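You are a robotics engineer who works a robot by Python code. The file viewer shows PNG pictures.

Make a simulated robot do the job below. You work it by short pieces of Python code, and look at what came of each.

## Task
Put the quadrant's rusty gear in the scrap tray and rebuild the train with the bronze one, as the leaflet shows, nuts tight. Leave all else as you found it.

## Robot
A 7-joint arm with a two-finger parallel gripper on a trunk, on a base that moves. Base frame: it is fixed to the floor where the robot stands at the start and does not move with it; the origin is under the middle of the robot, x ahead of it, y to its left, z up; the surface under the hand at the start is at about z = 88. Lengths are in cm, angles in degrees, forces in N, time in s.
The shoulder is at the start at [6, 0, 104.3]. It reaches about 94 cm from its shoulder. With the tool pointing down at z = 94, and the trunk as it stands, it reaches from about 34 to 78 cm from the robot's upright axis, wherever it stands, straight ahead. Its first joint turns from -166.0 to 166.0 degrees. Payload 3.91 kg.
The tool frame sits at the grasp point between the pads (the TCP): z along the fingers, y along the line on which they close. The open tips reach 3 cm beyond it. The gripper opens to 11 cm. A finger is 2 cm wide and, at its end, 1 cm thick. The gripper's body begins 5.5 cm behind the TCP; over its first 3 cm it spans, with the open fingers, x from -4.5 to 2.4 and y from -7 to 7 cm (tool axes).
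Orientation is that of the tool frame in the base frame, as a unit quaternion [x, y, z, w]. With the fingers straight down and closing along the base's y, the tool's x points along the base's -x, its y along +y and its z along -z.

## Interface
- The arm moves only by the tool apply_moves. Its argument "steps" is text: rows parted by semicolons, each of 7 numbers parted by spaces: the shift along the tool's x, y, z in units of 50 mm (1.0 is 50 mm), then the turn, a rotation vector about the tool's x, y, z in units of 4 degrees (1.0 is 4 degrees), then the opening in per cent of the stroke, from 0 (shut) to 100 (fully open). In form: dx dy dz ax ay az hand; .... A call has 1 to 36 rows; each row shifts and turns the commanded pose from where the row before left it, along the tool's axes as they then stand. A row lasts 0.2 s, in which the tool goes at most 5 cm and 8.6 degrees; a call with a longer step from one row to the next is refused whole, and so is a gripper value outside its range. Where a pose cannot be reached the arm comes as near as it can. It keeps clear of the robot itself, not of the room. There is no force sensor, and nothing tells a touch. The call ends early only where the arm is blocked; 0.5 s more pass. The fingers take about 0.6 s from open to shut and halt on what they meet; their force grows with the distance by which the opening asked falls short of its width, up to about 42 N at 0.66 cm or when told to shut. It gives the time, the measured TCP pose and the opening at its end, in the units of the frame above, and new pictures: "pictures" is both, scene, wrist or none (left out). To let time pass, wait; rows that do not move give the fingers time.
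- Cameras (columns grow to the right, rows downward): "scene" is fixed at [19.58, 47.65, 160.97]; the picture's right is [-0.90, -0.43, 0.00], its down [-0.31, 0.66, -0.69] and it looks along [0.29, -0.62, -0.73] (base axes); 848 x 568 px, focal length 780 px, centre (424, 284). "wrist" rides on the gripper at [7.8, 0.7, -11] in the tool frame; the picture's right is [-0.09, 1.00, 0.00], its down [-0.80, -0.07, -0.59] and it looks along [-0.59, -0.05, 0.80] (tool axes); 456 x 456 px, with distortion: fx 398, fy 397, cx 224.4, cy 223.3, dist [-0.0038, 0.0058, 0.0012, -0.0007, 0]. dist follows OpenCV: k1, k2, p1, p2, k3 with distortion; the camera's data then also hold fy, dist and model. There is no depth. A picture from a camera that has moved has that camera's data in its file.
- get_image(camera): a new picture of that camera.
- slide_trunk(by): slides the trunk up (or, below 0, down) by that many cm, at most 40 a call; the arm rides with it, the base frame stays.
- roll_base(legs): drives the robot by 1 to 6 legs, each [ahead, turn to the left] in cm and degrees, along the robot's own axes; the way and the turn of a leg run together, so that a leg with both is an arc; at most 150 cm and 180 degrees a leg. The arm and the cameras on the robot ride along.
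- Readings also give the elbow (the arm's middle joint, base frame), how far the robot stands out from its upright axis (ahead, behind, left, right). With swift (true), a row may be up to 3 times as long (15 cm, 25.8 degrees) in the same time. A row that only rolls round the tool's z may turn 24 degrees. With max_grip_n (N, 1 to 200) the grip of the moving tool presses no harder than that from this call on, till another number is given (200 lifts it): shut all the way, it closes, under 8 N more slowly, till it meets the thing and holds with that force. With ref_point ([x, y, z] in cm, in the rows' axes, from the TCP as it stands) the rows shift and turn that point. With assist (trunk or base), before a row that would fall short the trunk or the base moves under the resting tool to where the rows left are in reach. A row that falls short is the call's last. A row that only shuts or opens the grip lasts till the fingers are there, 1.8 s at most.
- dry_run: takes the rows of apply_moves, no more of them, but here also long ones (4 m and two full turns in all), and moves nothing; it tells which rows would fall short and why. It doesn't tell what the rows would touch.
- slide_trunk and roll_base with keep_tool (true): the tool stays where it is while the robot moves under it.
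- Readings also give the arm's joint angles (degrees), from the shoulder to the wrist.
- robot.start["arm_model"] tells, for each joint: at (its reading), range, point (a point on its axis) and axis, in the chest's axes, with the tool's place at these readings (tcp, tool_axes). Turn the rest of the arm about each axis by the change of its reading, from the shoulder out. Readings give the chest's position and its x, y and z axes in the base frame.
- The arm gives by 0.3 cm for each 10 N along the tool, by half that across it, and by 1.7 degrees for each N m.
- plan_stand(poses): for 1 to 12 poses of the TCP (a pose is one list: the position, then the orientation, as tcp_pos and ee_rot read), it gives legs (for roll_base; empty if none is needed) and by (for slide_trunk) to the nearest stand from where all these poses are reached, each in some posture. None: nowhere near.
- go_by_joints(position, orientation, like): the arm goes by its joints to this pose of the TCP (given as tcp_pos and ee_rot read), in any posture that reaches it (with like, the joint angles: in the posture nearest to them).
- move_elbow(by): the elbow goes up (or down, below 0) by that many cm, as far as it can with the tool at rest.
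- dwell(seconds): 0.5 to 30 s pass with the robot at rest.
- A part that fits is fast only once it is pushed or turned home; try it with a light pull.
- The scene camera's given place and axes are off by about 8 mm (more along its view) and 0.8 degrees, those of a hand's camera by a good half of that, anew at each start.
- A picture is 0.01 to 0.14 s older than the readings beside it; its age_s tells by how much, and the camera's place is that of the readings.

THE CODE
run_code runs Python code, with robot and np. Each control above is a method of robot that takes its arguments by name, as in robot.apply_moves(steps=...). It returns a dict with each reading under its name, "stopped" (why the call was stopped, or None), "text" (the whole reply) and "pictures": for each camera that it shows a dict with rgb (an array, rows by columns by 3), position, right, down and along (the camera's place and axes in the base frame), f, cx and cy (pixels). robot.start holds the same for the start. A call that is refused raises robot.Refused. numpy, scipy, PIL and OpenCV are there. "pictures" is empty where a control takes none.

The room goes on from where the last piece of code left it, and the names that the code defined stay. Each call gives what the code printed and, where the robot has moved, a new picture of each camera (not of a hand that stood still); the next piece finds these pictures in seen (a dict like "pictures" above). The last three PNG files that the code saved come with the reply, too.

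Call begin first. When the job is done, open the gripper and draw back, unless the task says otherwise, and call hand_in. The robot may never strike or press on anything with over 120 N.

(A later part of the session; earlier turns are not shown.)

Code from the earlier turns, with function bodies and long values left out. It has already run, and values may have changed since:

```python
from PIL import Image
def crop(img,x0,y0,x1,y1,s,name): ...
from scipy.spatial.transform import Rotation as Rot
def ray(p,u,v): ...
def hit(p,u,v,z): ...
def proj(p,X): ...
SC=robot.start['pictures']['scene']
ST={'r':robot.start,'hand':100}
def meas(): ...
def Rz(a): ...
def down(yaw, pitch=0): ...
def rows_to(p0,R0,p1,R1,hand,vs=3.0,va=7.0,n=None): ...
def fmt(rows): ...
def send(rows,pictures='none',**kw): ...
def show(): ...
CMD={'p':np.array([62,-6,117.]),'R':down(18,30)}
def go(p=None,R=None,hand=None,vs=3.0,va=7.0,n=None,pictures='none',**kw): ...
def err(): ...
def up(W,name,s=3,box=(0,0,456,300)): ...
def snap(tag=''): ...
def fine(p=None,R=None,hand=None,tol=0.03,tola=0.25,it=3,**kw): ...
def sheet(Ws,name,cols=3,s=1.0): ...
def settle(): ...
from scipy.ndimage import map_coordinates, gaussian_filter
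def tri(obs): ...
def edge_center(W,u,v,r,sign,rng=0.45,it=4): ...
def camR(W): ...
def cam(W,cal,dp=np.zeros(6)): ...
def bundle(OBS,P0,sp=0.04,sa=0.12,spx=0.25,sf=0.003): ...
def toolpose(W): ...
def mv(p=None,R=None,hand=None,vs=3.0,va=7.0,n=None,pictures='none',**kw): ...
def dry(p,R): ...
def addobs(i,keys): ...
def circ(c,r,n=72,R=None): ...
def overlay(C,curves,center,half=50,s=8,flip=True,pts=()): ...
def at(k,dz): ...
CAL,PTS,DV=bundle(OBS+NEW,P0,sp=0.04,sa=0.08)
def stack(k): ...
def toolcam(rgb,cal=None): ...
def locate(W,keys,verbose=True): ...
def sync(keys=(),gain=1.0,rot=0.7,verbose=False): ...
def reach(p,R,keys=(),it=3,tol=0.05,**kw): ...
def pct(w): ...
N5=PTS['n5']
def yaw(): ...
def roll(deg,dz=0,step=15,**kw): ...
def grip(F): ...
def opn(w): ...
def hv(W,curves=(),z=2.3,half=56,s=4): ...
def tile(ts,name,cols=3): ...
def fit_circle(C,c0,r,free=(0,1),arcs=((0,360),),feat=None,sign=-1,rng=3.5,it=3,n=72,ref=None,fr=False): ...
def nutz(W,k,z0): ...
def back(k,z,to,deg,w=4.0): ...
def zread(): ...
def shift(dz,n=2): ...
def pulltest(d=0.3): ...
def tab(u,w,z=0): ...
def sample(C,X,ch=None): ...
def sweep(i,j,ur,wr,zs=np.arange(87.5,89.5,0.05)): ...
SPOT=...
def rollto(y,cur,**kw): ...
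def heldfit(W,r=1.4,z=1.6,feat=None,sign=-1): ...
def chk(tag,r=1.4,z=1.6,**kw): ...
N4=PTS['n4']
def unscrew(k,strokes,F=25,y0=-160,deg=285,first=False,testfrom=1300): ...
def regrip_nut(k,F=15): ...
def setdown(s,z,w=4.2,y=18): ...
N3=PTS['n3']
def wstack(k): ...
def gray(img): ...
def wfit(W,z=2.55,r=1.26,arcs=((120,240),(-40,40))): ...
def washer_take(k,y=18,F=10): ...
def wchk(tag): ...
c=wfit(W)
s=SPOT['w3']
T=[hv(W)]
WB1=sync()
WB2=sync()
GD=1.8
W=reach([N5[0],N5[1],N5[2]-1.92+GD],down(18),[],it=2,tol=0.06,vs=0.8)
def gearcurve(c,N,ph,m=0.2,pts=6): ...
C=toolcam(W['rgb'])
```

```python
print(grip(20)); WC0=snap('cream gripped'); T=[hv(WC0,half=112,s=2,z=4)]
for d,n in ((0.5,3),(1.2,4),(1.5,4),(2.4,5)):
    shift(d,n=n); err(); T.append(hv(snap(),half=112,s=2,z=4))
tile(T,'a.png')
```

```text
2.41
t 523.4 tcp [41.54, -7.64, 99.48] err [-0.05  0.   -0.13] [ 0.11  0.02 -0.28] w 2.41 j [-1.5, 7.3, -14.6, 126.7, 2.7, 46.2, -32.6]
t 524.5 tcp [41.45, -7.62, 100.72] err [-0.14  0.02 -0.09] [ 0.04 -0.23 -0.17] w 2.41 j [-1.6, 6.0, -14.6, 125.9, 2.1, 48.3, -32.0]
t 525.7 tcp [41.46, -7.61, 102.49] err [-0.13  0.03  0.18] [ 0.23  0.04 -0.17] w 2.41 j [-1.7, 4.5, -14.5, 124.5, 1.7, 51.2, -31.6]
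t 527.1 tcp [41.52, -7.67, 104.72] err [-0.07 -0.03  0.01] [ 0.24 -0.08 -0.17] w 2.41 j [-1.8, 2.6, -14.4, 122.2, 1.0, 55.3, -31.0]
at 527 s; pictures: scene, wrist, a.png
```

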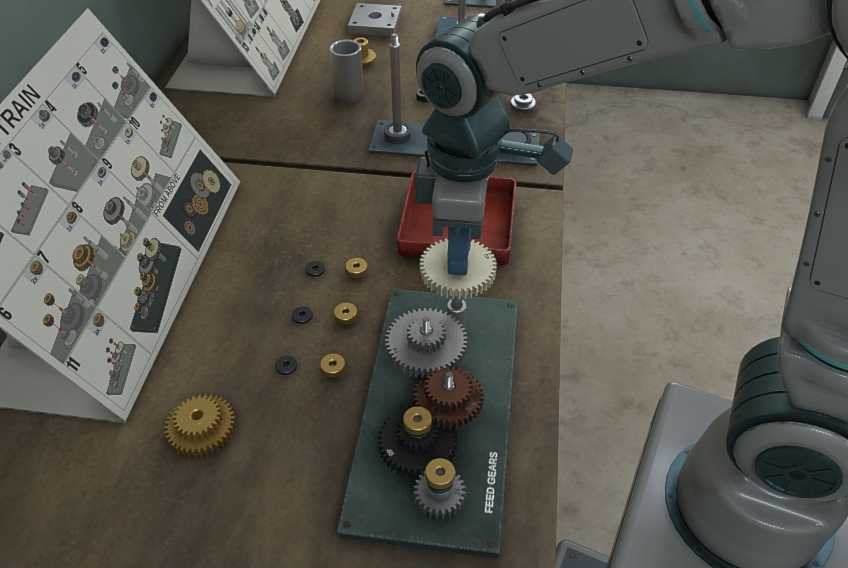

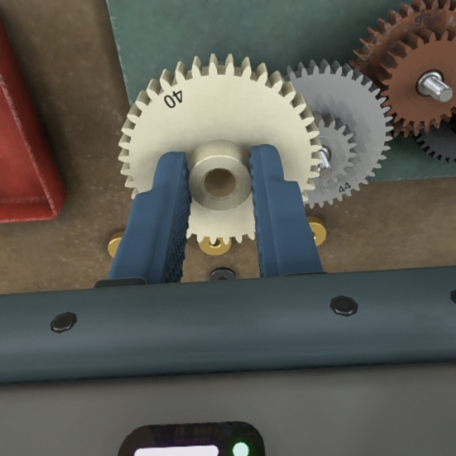

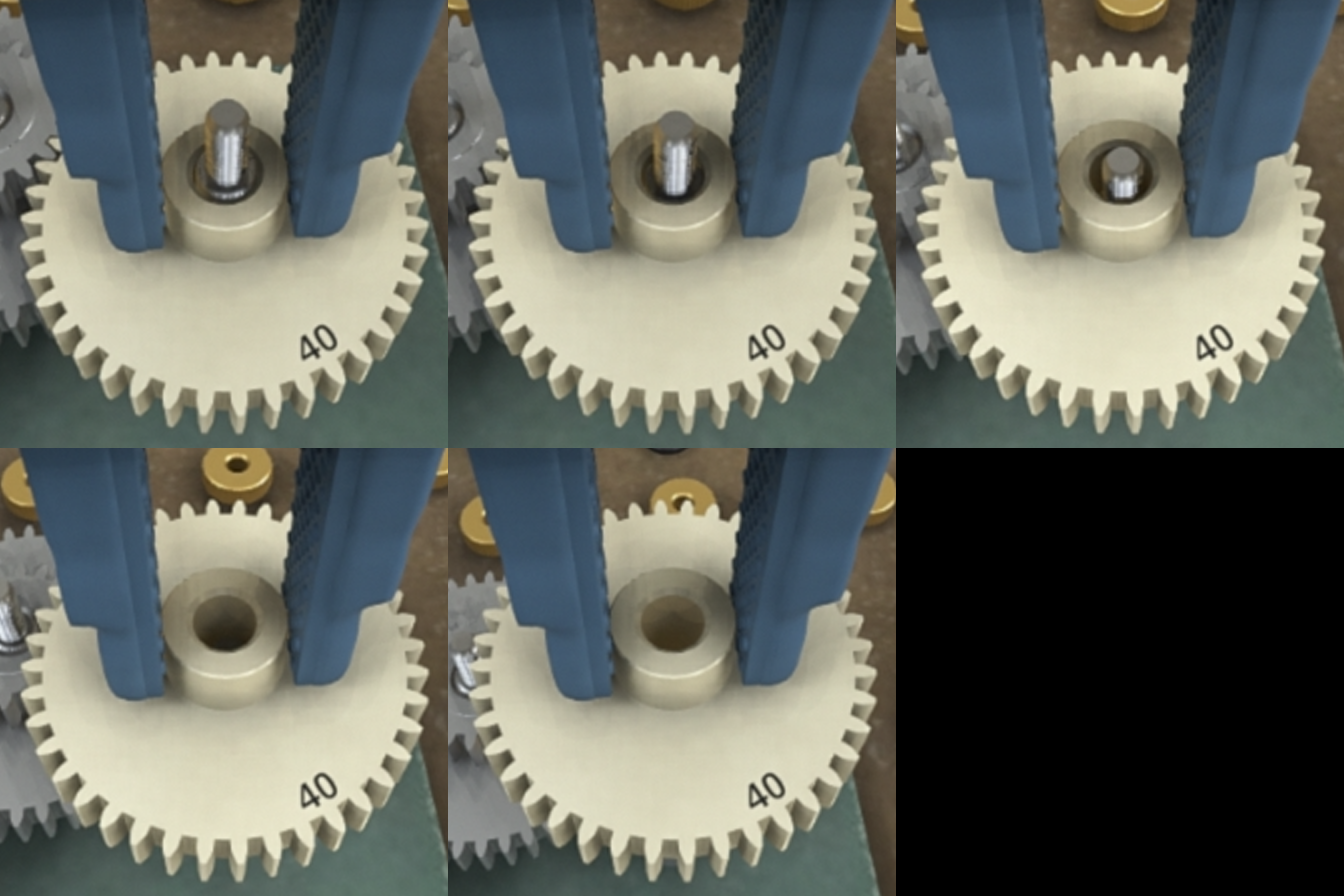

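```python
def wc(tag,w0):
    w=ST['r']['gripper_width']; print(tag,w,ST['r']['tcp_pos'])
    if abs(w-w0)>0.15: raise RuntimeError('grip changed')
s=SPOT['cream']
mv([48.5,-11.5,104.5],vs=0.8); wc('a',2.41); mv([56,-16,98],vs=1); wc('b',2.41); mv([s[0],s[1],96.5],vs=1); mv([s[0],s[1],93.3],vs=0.8); wc('c',2.41)
sync(gain=0.7)
for z in (92.8,92.6,92.45,92.3):
    mv([s[0],s[1],z],down(18),n=2); p,W=zread(); print(z,p)
tile([hv(W,half=112,s=3,z=4)],'a.png',1)
```

```text
a 2.41 [48.38, -11.41, 104.68]
b 2.41 [55.7, -15.95, 98.0]
c 2.41 [63.73, -21.24, 93.49]
sync at [ 63.7  -21.26  93.44] err [-0.02  0.1   0.14] [ 0.22  0.07 -0.22] w 2.41
92.8 [ 63.64 -21.33  92.81]
92.6 [ 63.7  -21.41  92.54]
92.45 [ 63.71 -21.42  92.53]
92.3 [ 63.71 -21.42  92.53]
at 539 s; pictures: scene, wrist, a.png
```

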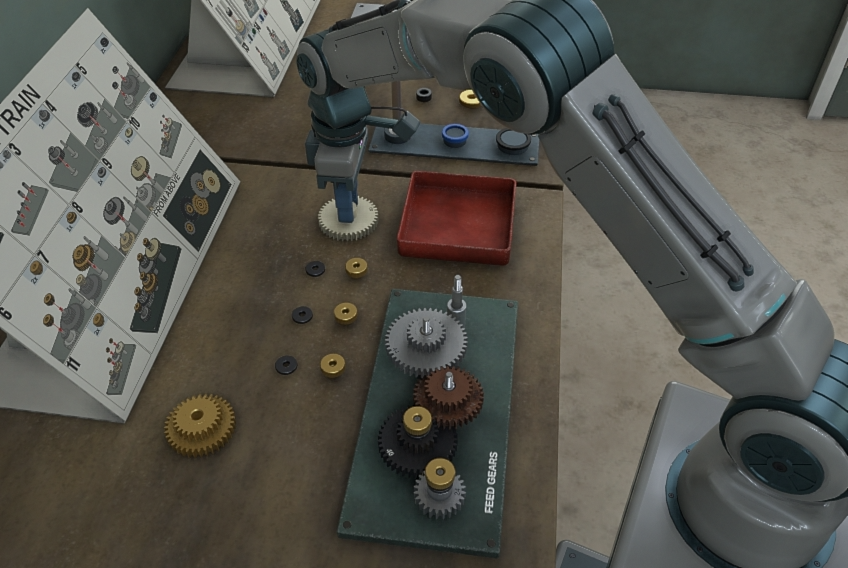

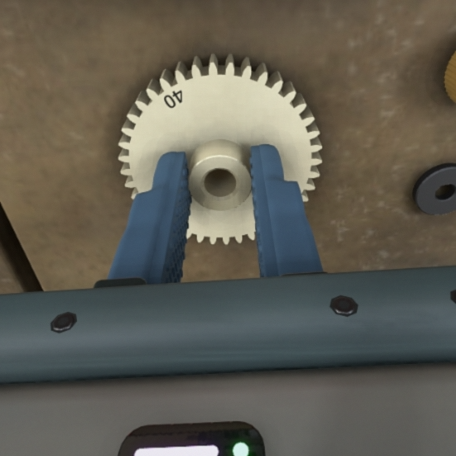

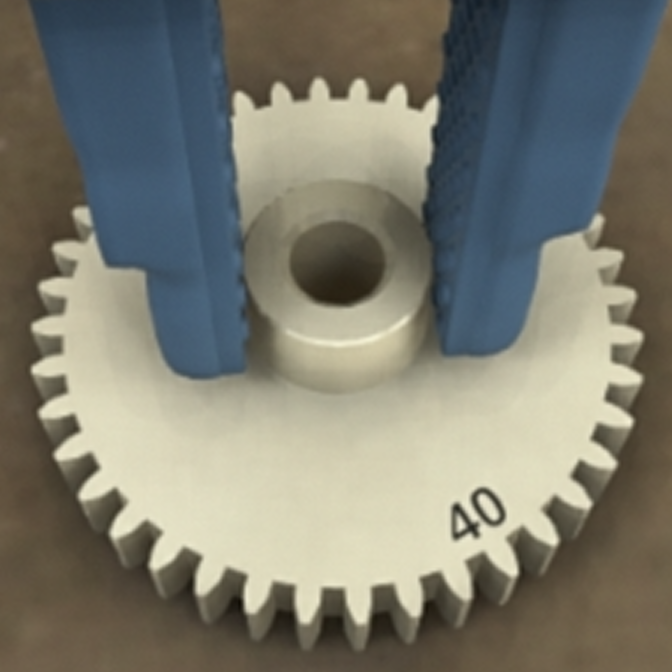

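```python
mv([s[0],s[1],92.45],n=1); opn(4.2); WC1=snap('cream down'); CREAM=toolpose(WC1)
shift(2,n=2); mv([s[0],s[1],105]); mv([N4[0],N4[1],105],down(-20),hand=pct(6))
def phase(C,c,N,mask=None,r=None,verbose=False):
    """angle (deg, in C's frame xy) of a tooth centre, modulo 360/N"""
    r=r or (0.1*N+0.04); th=np.linspace(0,2*np.pi,N*24,endpoint=False); e=np.stack([np.cos(th),np.sin(th),0*th],1)
    img=C['rgb'].astype(float)
    def samp(rr):
        q=proj(C,np.array(c)+rr*e); return np.stack([map_coordinates(img[...,i],[q[:,1],q[:,0]],order=1,mode='nearest') for i in range(3)],1),q
    a,q=samp(r); b,qb=samp(0.1*N-0.36)
    d=np.linalg.norm(a-b,axis=1)/(np.linalg.norm(b,axis=1)+20)
    s=np.exp(-d/0.12)
    blue=lambda x:(x[:,2]>x[:,0]*1.45)&(x[:,2]>35)
    ok=(q[:,0]>2)&(q[:,0]<453)&(q[:,1]>2)&(q[:,1]<268)&~blue(a)&~blue(b)
    if mask is not None: ok&=mask(np.degrees(th))
    ok=np.repeat(ok.reshape(N,24).all(1),24)
    zs=(s*np.exp(1j*N*th)).reshape(N,24).mean(1)[ok[::24]]
    Z=zs.sum(); ph=np.degrees(np.angle(Z))/N
    if verbose: print(np.round(np.degrees(np.angle(zs/Z))/N,1))
    return ph,abs(Z)/np.abs(zs).sum(),len(zs)
W=reach([N4[0],N4[1],102.3],down(-20),[],it=1)
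C=cam(W,CAL)
p20=phase(C,at('n4',-1.93),20,verbose=True); p44=phase(C,at('n4',-3.33),44,verbose=True); print(p20,p44)
Image.fromarray(overlay(C,[gearcurve(at('n4',-1.93),20,p20[0]),gearcurve(at('n4',-3.33),44,p44[0]),circ(at('n4',0),0.3,24)],at('n4',-3),half=110,s=5)).save('a.png')
```

```text
sync at [ 42.59  -1.77 102.41] err [-0.12 -0.04  0.11] [ 0.24 -0.09  0.29] w 6.0
[-1.4 -1.2 -0.4 -0.4  0.2  0.7  0.6  1.   1.   1.   0.8  0.5  0.4  0.  -0.1 -1.2 -0.7 -1.3 -1.  -0.7]
[-0.7 -0.6 -0.5 -0.5 -0.3 -0.2 -0.   0.   0.2  0.2  0.4  0.3  0.5  0.4  0.5  0.6  0.5  0.5  0.5  0.5  0.5  0.5  0.5  0.4  0.3  0.2  0.1  0.1 -0.1
 -0.1 -0.2 -0.3 -0.3 -0.3 -0.4 -0.4 -0.5 -0.6 -0.7 -0.5 -0.6]
(np.float64(-2.4720806790823966), np.float64(0.9616729374344565), 20) (np.float64(2.327708475728299), np.float64(0.9472153422201784), 41)
at 547 s; pictures: scene, wrist, a.png
```

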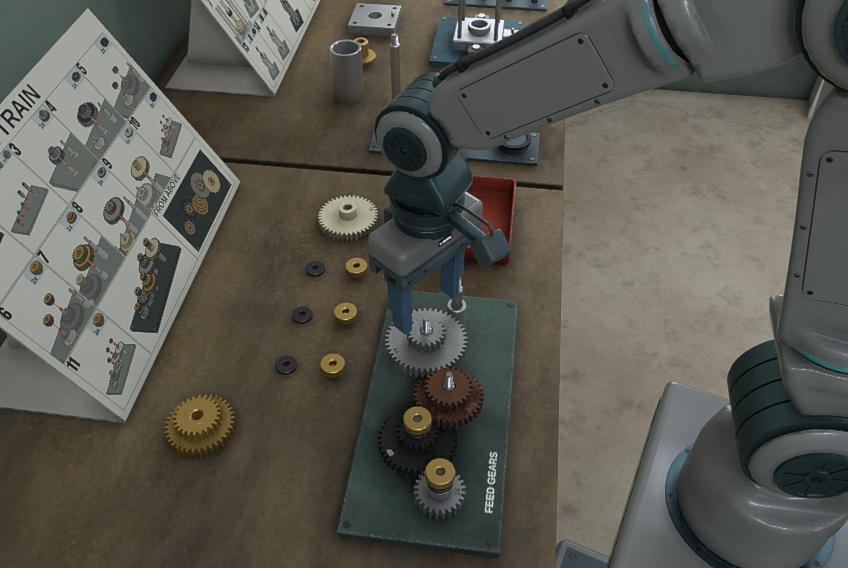

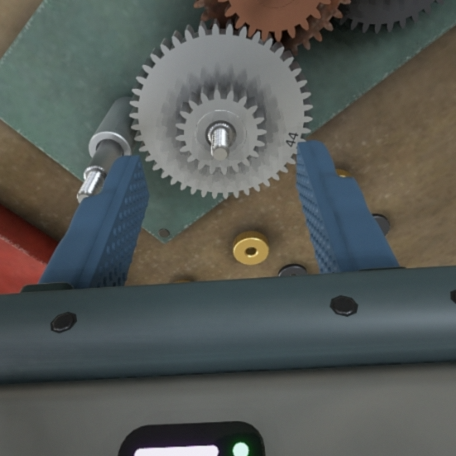

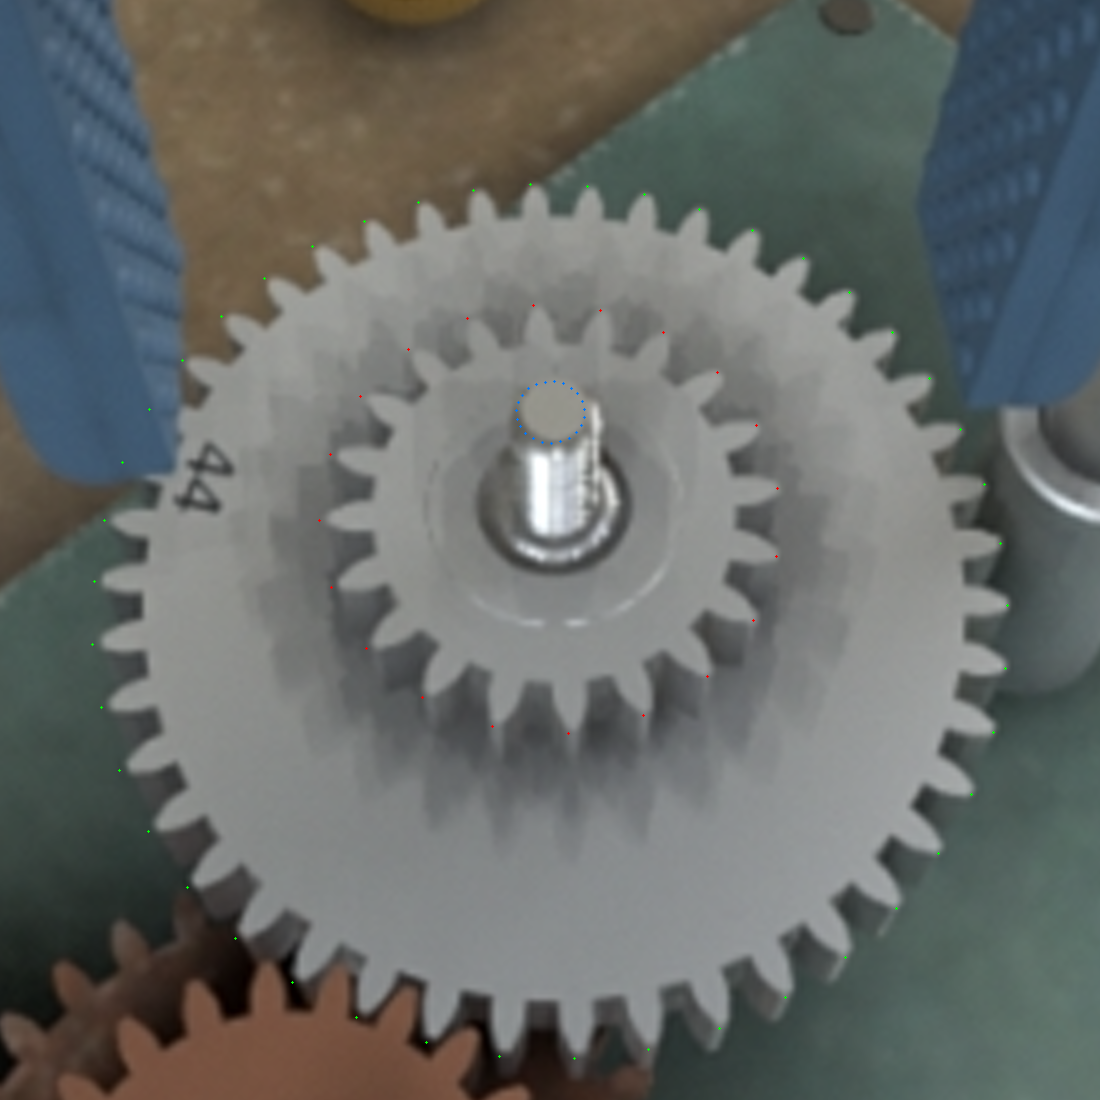

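```python
YG=-47.5
reach([N4[0],N4[1],102],down(YG),[],it=1,hand=pct(5.8))
W=reach([N4[0],N4[1],N4[2]-1.93+GD],down(YG),[],it=2,tol=0.06,vs=0.8); T=[hv(W,half=125,s=1.8,z=4.5)]
w0=grip(25); print(w0); WG0=snap('grey gripped'); T.append(hv(WG0,half=125,s=1.8,z=4.5))
for d,n in ((0.5,3),(1.2,4),(1.5,4),(3.4,7)):
    shift(d,n=n); err(); T.append(hv(snap(),half=125,s=1.8,z=4.5))
    if abs(ST['err'][0][2])>0.4: break
tile(T,'a.png')
```

```text
sync at [ 42.67  -1.83 101.81] err [-0.04 -0.1  -0.19] [ 0.05 -0.14  0.15] w 5.78
sync at [42.71 -1.76 97.74] err [-0.   -0.03  0.03] [ 0.03 -0.08  0.07] w 5.78
4.27
t 553.9 tcp [42.85, -1.63, 98.07] err [ 0.14  0.1  -0.14] [-0.12  0.3  -0.04] w 4.27 j [-16.9, 10.0, -21.1, 126.9, 4.9, 44.1, 40.1]
t 555.1 tcp [42.75, -1.7, 99.61] err [0.04 0.03 0.2 ] [-0.12  0.3  -0.04] w 4.27 j [-17.2, 8.5, -21.2, 125.9, 4.0, 46.5, 40.9]
t 556.3 tcp [42.78, -1.74, 100.86] err [ 0.07 -0.01 -0.05] [-0.12  0.3  -0.04] w 4.27 j [-17.3, 7.0, -21.3, 124.8, 3.1, 49.0, 41.7]
t 558.0 tcp [42.77, -1.68, 104.26] err [ 0.06  0.05 -0.05] [-0.33  0.39 -0.04] w 4.27 j [-17.8, 3.9, -21.1, 121.9, 1.5, 54.7, 43.4]
at 558 s; pictures: scene, wrist, a.png
```

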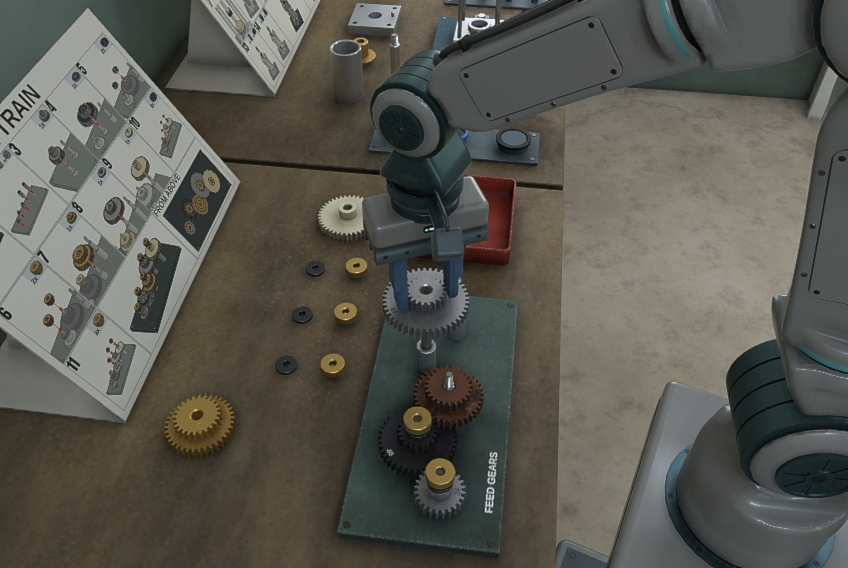

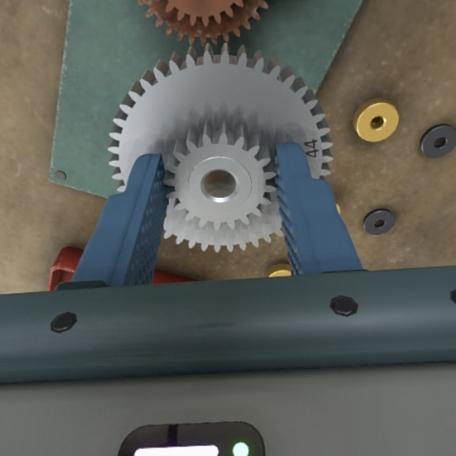

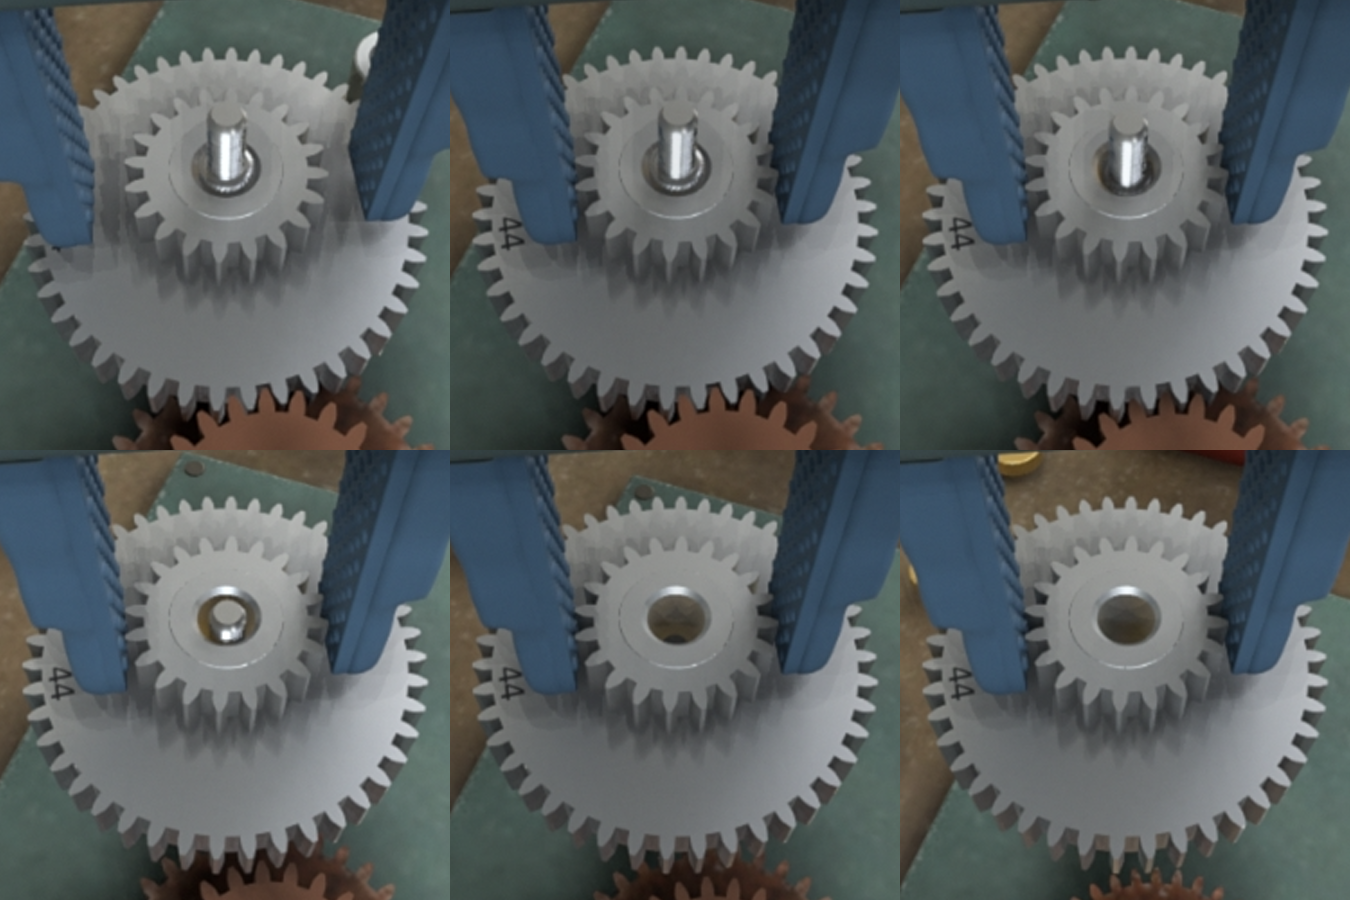

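```python
s=SPOT['grey']; print(s)
mv([50.5,2,104],vs=0.8); wc('a',w0); mv([51,11,97],vs=1); wc('b',w0); mv([s[0],s[1],95],vs=1); mv([s[0],s[1],93.3],vs=0.8); wc('c',w0)
sync(gain=0.7)
for z in (92.8,92.6,92.45,92.3):
    mv([s[0],s[1],z],down(YG),n=2); p,W=zread(); print(z,p)
tile([hv(W,half=125,s=3,z=4.5)],'a.png',1)
```

```text
[50.43 19.54  0.  ]
a 4.27 [50.49, 1.99, 104.11]
b 4.27 [51.11, 11.06, 97.1]
c 4.27 [50.58, 19.42, 93.29]
sync at [50.61 19.39 93.23] err [ 0.18 -0.15 -0.07] [-0.18  0.33  0.02] w 4.27
92.8 [50.41 19.49 92.8 ]
92.6 [50.48 19.52 92.63]
92.45 [50.46 19.57 92.53]
92.3 [50.44 19.57 92.52]
at 570 s; pictures: scene, wrist, a.png
```

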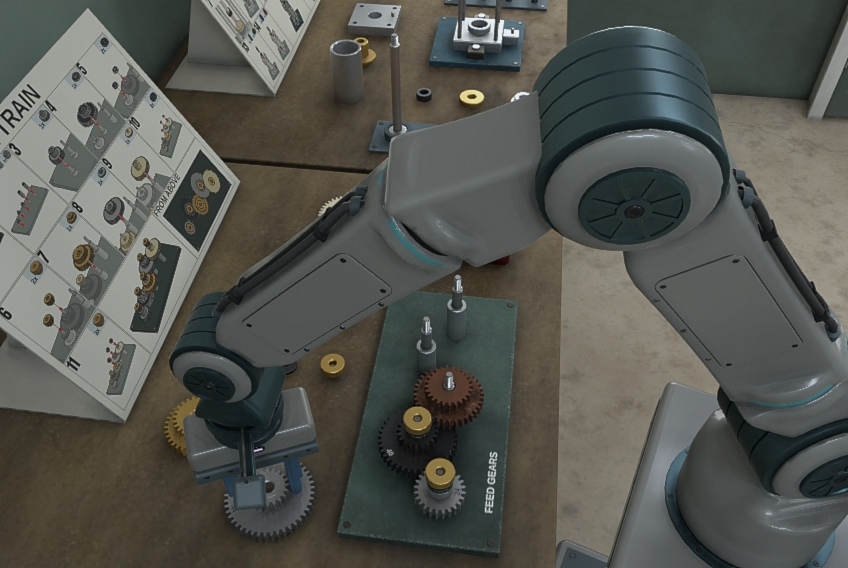

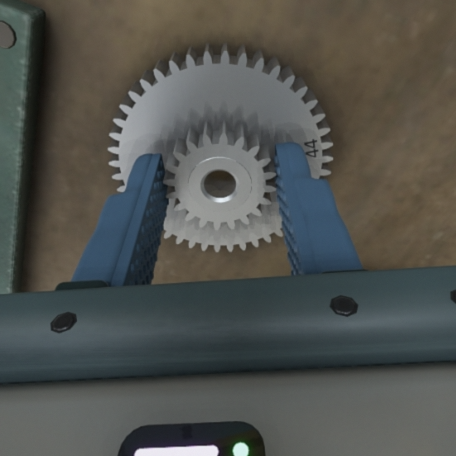

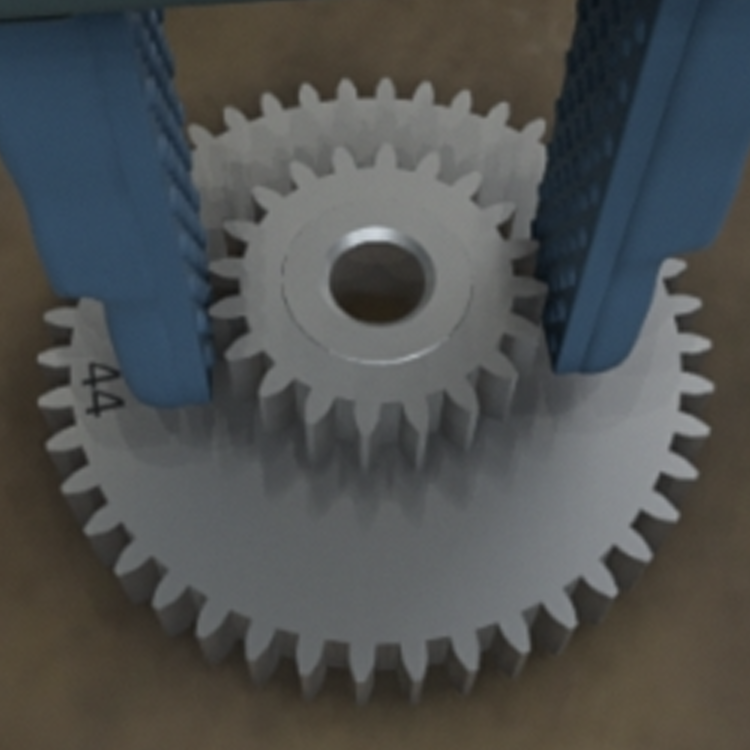

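```python
mv([s[0],s[1],92.45],n=1); opn(5.8); WG1=snap('grey down'); GREY=toolpose(WG1)
shift(2,n=2); mv([s[0],s[1],105]); mv([N3[0],N3[1],105],down(-101),hand=pct(6.6))
W=reach([N3[0],N3[1]+2,103],down(-101),['n2'],it=1)
C=cam(W,CAL,W['dp']); N2=PTS['n2']
p24=phase(C,at('n3',-1.93),24,verbose=True); p36=phase(C,at('n3',-3.33),36,verbose=True); pb=phase(C,at('n2',-1.93),20,verbose=True); print(p24,p36,pb)
Image.fromarray(overlay(C,[gearcurve(at('n3',-1.93),24,p24[0]),gearcurve(at('n3',-3.33),36,p36[0]),gearcurve(at('n2',-1.93),20,pb[0]),circ(at('n3',0),0.3,24)],at('n3',-3)+[0.4,2,0],half=110,s=5)).save('a.png')
```

```text
sync at [ 37.56   5.08 103.02] err [-0.31  0.01  0.02] [ 0.17 -0.23  0.03] w 6.61
[ 0.4  0.4  0.1  0.3  0.  -0.  -0.3 -0.4 -0.3 -0.3 -0.  -0.3 -0.4  0.3 -3.7 -4.   3.4  2.1  0.1 -0.2 -0.2  0.  -0.   0.2]
[ 0.3  0.4  0.1  0.   0.1  0.1  0.5  4.3  1.2  0.  -0.2 -0.4 -0.4  0.  -0.5 -0.3 -0.1 -0.3 -0.3 -2.2  3.  -0.2 -0.  -0.4  0.2  0.7 -1.  -0.   0.5
  1.9 -0.6 -0.1  2.4  0.4 -0.4 -0.2]
[-0.3 -1.1 -0.4  2.9 -0.3 -0.8  0.3 -7.8  2.6 -0.2 -0.  -0.5 -7.5 -0.3]
(np.float64(-3.5550951265524495), np.float64(0.9361207562525048), 24) (np.float64(-3.5941442750180568), np.float64(0.8955650984776604), 36) (np.float64(3.663695954073682), np.float64(0.811225437191115), 14)
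at 577 s; pictures: scene, wrist, a.png
```

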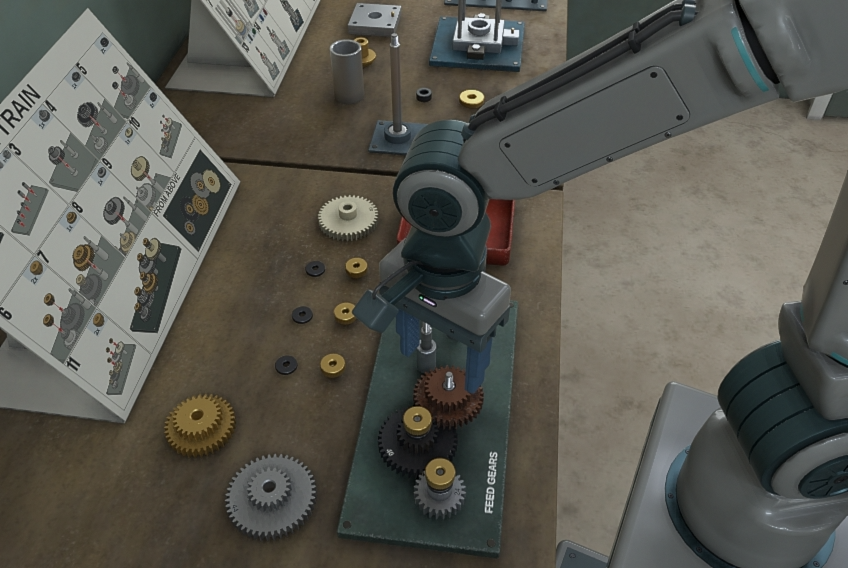

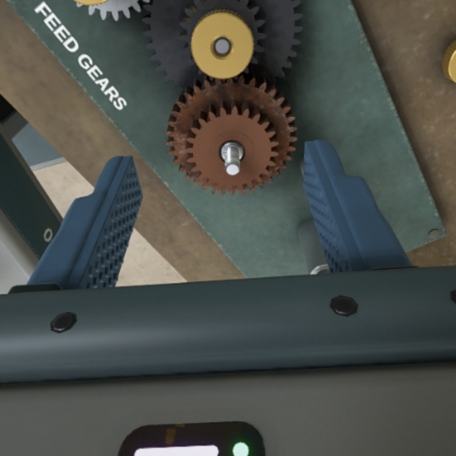

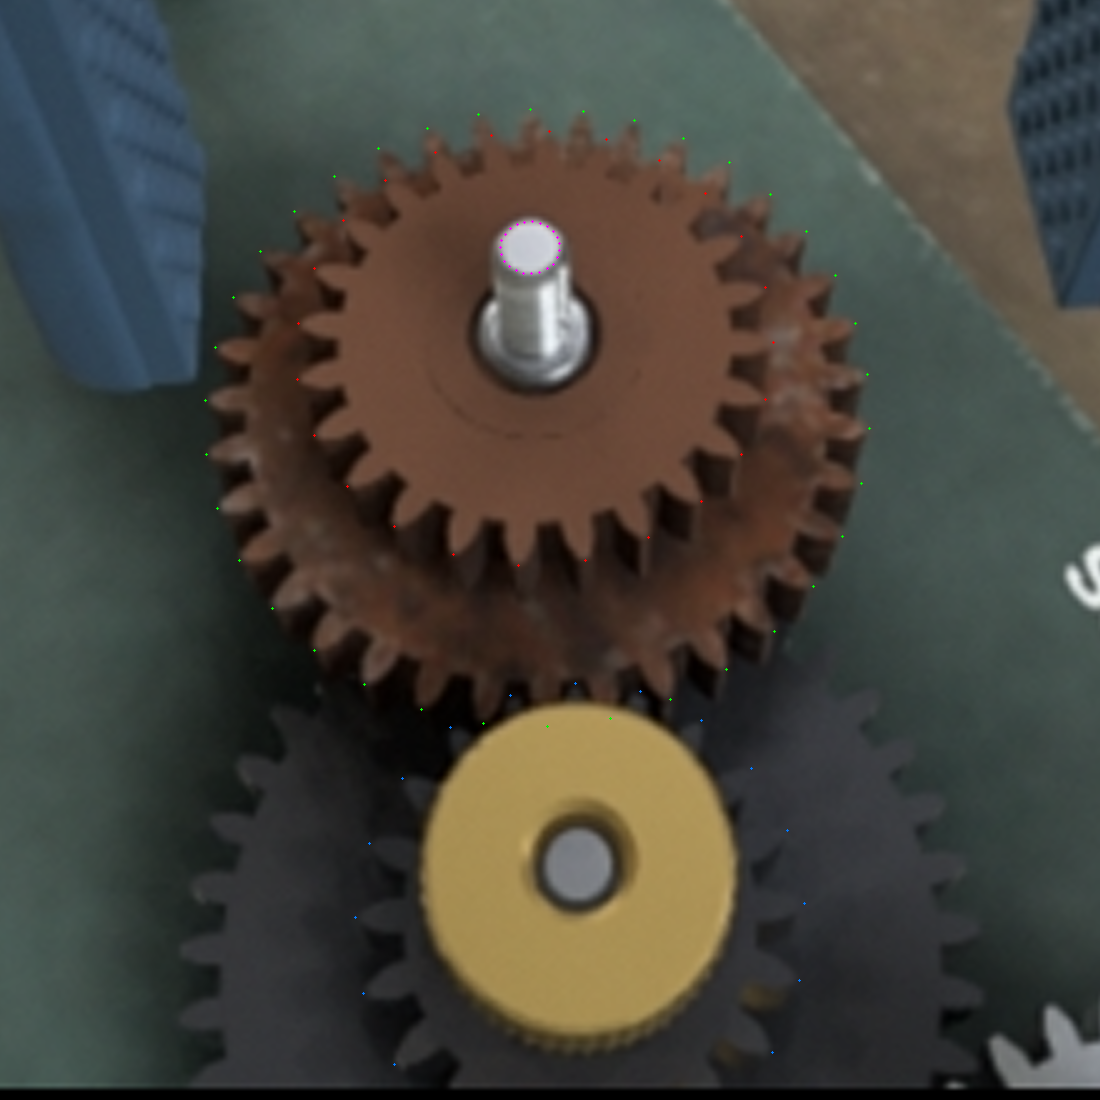

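```python
W0=dict(robot.start['pictures']['wrist']); W0['tcp']=np.array(robot.start['tcp_pos']); W0['R']=Rot.from_quat(robot.start['ee_rot']); C0=cam(W0,CAL)
rim=[tri([(C0,*a),(SC,*b)]) for a,b in (((140,122),(516,180)),((286,59),(510,250)),((326,193),(399,240)),((201,233),(412,172)))]
print(np.array(rim)); rim2=np.array([hit(C0,u,v,91.1) for u,v in ((140,122),(286,59),(326,193),(201,233))]); print(rim2,rim2.mean(0))
YR=-101.1
reach([N3[0],N3[1],101],down(YR),['n2'],it=1)
W=reach([N3[0],N3[1],N3[2]-1.93+GD],down(YR),[],it=2,tol=0.06,vs=0.8); T=[hv(W,half=125,s=1.8,z=4.5)]
w0=grip(25); print(w0); WR0=snap('rusty gripped'); T.append(hv(WR0,half=125,s=1.8,z=4.5))
for d,n in ((0.5,3),(1.2,4),(1.5,5),(2.6,7)):
    shift(d,n=n); err(); T.append(hv(snap(),half=125,s=1.8,z=4.5))
    if abs(ST['err'][0][2])>0.4: break
tile(T,'a.png')
```

```text
[[ 44.68 -36.11  90.8 ]
 [ 40.1  -22.16  91.08]
 [ 54.1  -17.8   91.02]
 [ 59.11 -32.01  90.26]]
[[ 44.38 -36.01  91.1 ]
 [ 39.77 -22.18  91.1 ]
 [ 53.95 -17.82  91.1 ]
 [ 58.3  -31.85  91.1 ]] [ 49.1  -26.96  91.1 ]
sync at [ 38.03   2.98 101.04] err [ 0.16 -0.09  0.04] [ 0.01 -0.   -0.21] w 6.61
sync at [37.85  3.11 96.35] err [-0.02  0.04  0.03] [-0.05 -0.   -0.18] w 6.61
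5.07
t 583.2 tcp [37.99, 3.11, 96.56] err [ 0.12  0.04 -0.26] [ 0.    0.   -0.26] w 5.07 j [-31.0, 5.4, -26.4, 135.9, 3.8, 39.3, 103.0]
t 584.4 tcp [37.98, 3.14, 97.94] err [ 0.11  0.07 -0.08] [ 0.07 -0.09 -0.26] w 5.07 j [-31.3, 3.4, -26.4, 135.0, 2.3, 41.8, 104.5]
t 585.8 tcp [37.81, 3.25, 99.59] err [-0.06  0.18  0.07] [ 0.    0.   -0.26] w 5.07 j [-31.6, 1.6, -26.2, 133.8, 1.0, 44.7, 106.0]
t 587.4 tcp [37.84, 3.15, 102.15] err [-0.03  0.08  0.03] [ 0.    0.   -0.26] w 5.07 j [-31.7, -1.5, -25.7, 131.6, -0.8, 49.7, 107.9]
at 587 s; pictures: scene, wrist, a.png
```

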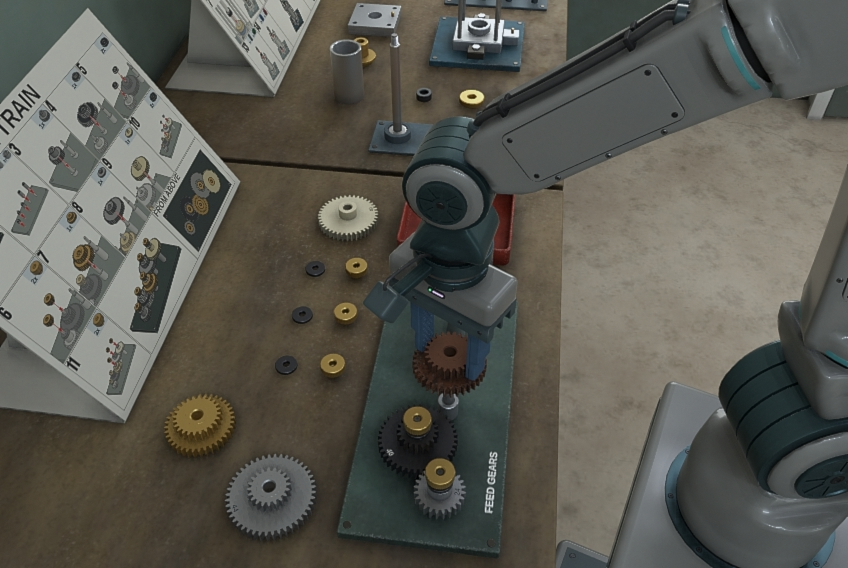

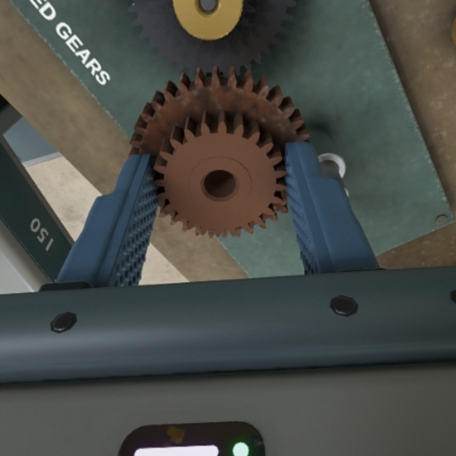

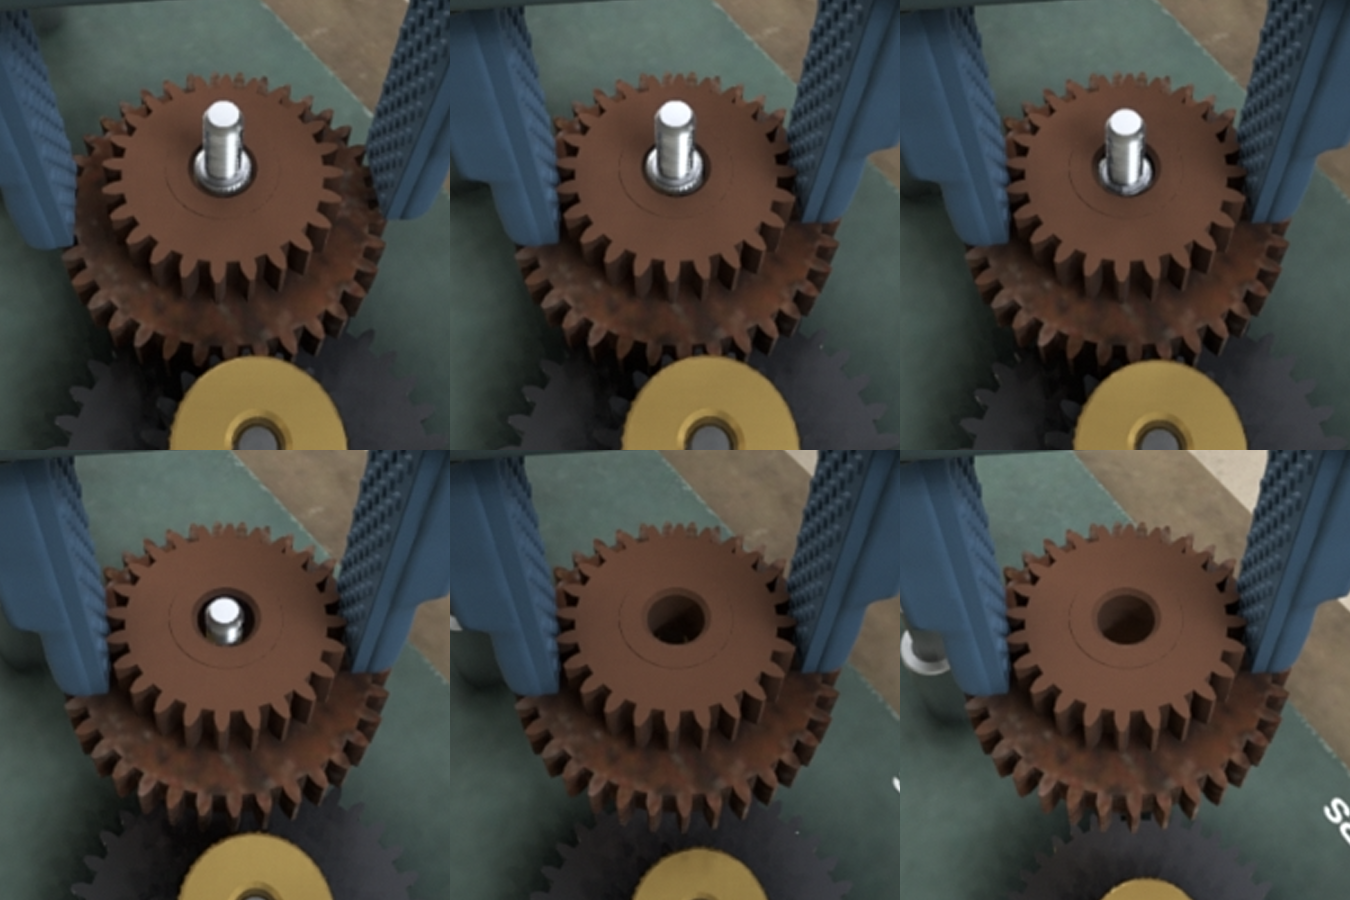

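```python
shift(3.2,n=4); wc('up',w0)
mv([43,-12,105.3],down(-85),vs=1); wc('a',w0); mv([49.1,-27,102],down(-72),vs=1); wc('b',w0)
mv([49.1,-27,97],vs=1); W=sync(gain=0.7); up(W,'a.png',2)
```

```text
up 5.07 [37.86, 3.42, 105.3]
a 5.07 [42.98, -12.06, 105.36]
b 5.07 [49.03, -26.87, 102.23]
sync at [ 49.07 -26.93  97.09] err [-0.03  0.07  0.09] [-0.3   0.16 -0.02] w 5.07
at 598 s; pictures: scene, wrist, a.png
```

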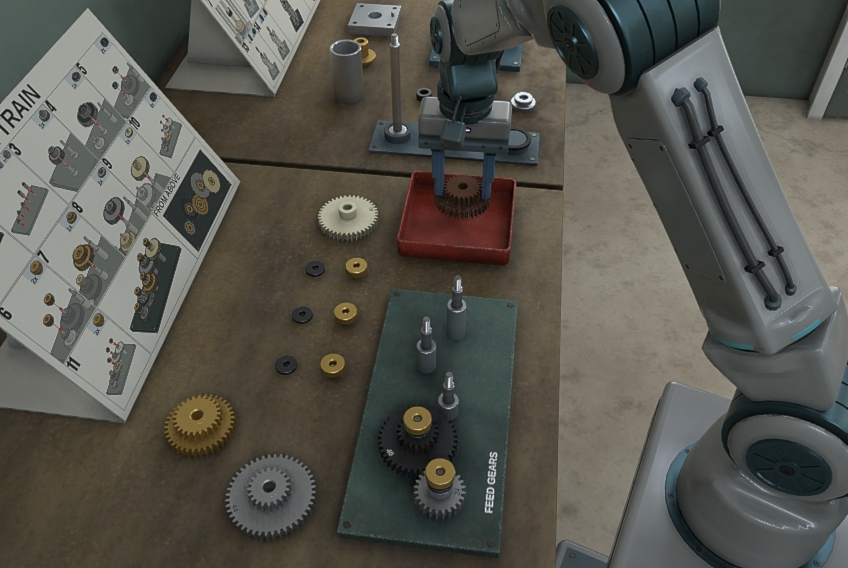

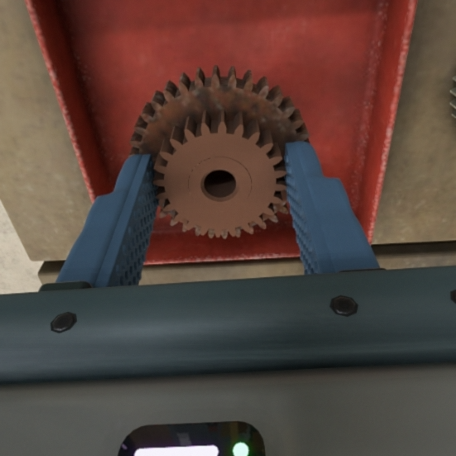

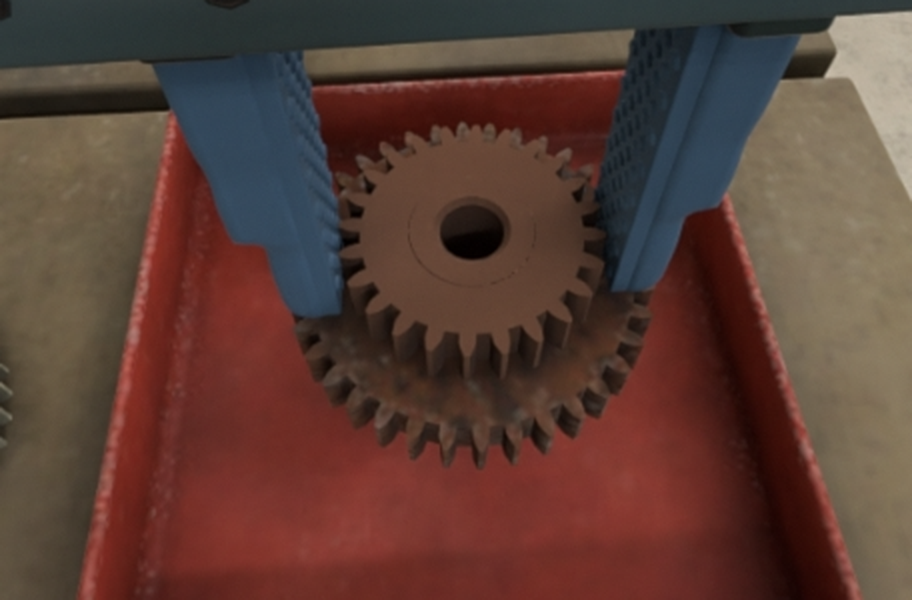

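```python
mv([49.1,-27,93.6],down(-72),vs=0.8)
for z in np.arange(93.3,92.3,-0.15):
    mv([49.1,-27,z],n=1); p,W=zread(); print(round(z,2),p)
    if p[2]-z>0.22: break
shift(0.12,n=1); opn(6.6); shift(3,n=3); mv([49.1,-27,106])
mv([38.4,6,106],down(-101),hand=100); 
def blackphase(W):
    C=cam(W,CAL,W['dp']); return phase(C,at('n2',-1.93),20,verbose=True),C
Ws=[];T=[]
for p,y in (([38.4,6,103],-101),([37.5,5,103],-150),([38.4,6.5,103],-30)):
    mv(p,down(y)); W=sync(['n2','n3'],verbose=True); pb,C=blackphase(W); print(pb); Ws.append(W)
    C=dict(C); C['rgb']=(255*(C['rgb']/255.)**0.55).astype(np.uint8)
    T.append(overlay(C,[gearcurve(at('n2',-1.93),20,pb[0]),circ(at('n3',0),0.3,24)],at('n2',-2.5)+[-0.5,-2,0],half=112,s=3))
tile(T,'a.png',2)
```

```text
93.3 [ 49.14 -27.01  93.35]
93.15 [ 49.3  -27.02  93.28]
93.0 [ 49.21 -26.96  93.07]
92.85 [ 49.18 -26.98  93.02]
92.7 [ 49.25 -26.96  92.99]
   n2 [214.75  70.41] [ 1.7  -1.12] 1.15 0.05 True
   n3 [225.6  186.98] [ 1.48 -0.53] 1.04 0.07 True
sync at [ 38.38   6.01 103.01] err [-0.02  0.01  0.01] [ 0.05 -0.17  0.  ] w 11.0
[-0.4 -0.2  0.2  0.4  0.1  0.3 -0.4 -1.   0.   1.2 -1.6 -5.5 -8.1  7.2  1.5 -1.4 -1.3 -6.1 -1.1 -0.8]
(np.float64(3.9284099661632164), np.float64(0.8023518202229758), 20)
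   n2 [165.22  67.  ] [-0.05 -2.98] 1.16 0.05 True
   n3 [260.61 143.46] [ 0.59 -2.01] 1.08 0.1 True
sync at [ 37.45   5.04 103.12] err [-0.05  0.04  0.12] [ 0.01 -0.13 -0.11] w 11.0
[-0.4 -0.3 -0.4  0.1  1.7  0.2 -1.2 -4.9 -9.   7.5  2.2 -1.7 -6.6 -6.1 -7.9 -1.2 -0.5  0.3  0.4 -0.6]
(np.float64(3.8464689678429784), np.float64(0.7065474607957677), 20)
   n2 [259.93 108.42] [ 0.66 -1.74] 1.11 0.09 True
   n3 [157.25 162.76] [-0.28 -1.06] 1.09 0.16 True
sync at [ 38.54   6.51 102.88] err [ 0.14  0.01 -0.12] [-0.07  0.29 -0.11] w 11.0
[ 2.3 -2.2 -5.8  4.9  3.3 -5.2  1.6  1.4 -0.9 -0.3 -0.7 -0.6 -0.6 -0.1  1.5 -4.2 -7.4  6.8  7.1  0.3]
(np.float64(3.4571976846704735), np.float64(0.6514976704768568), 20)
at 617 s; pictures: scene, wrist, a.png
```

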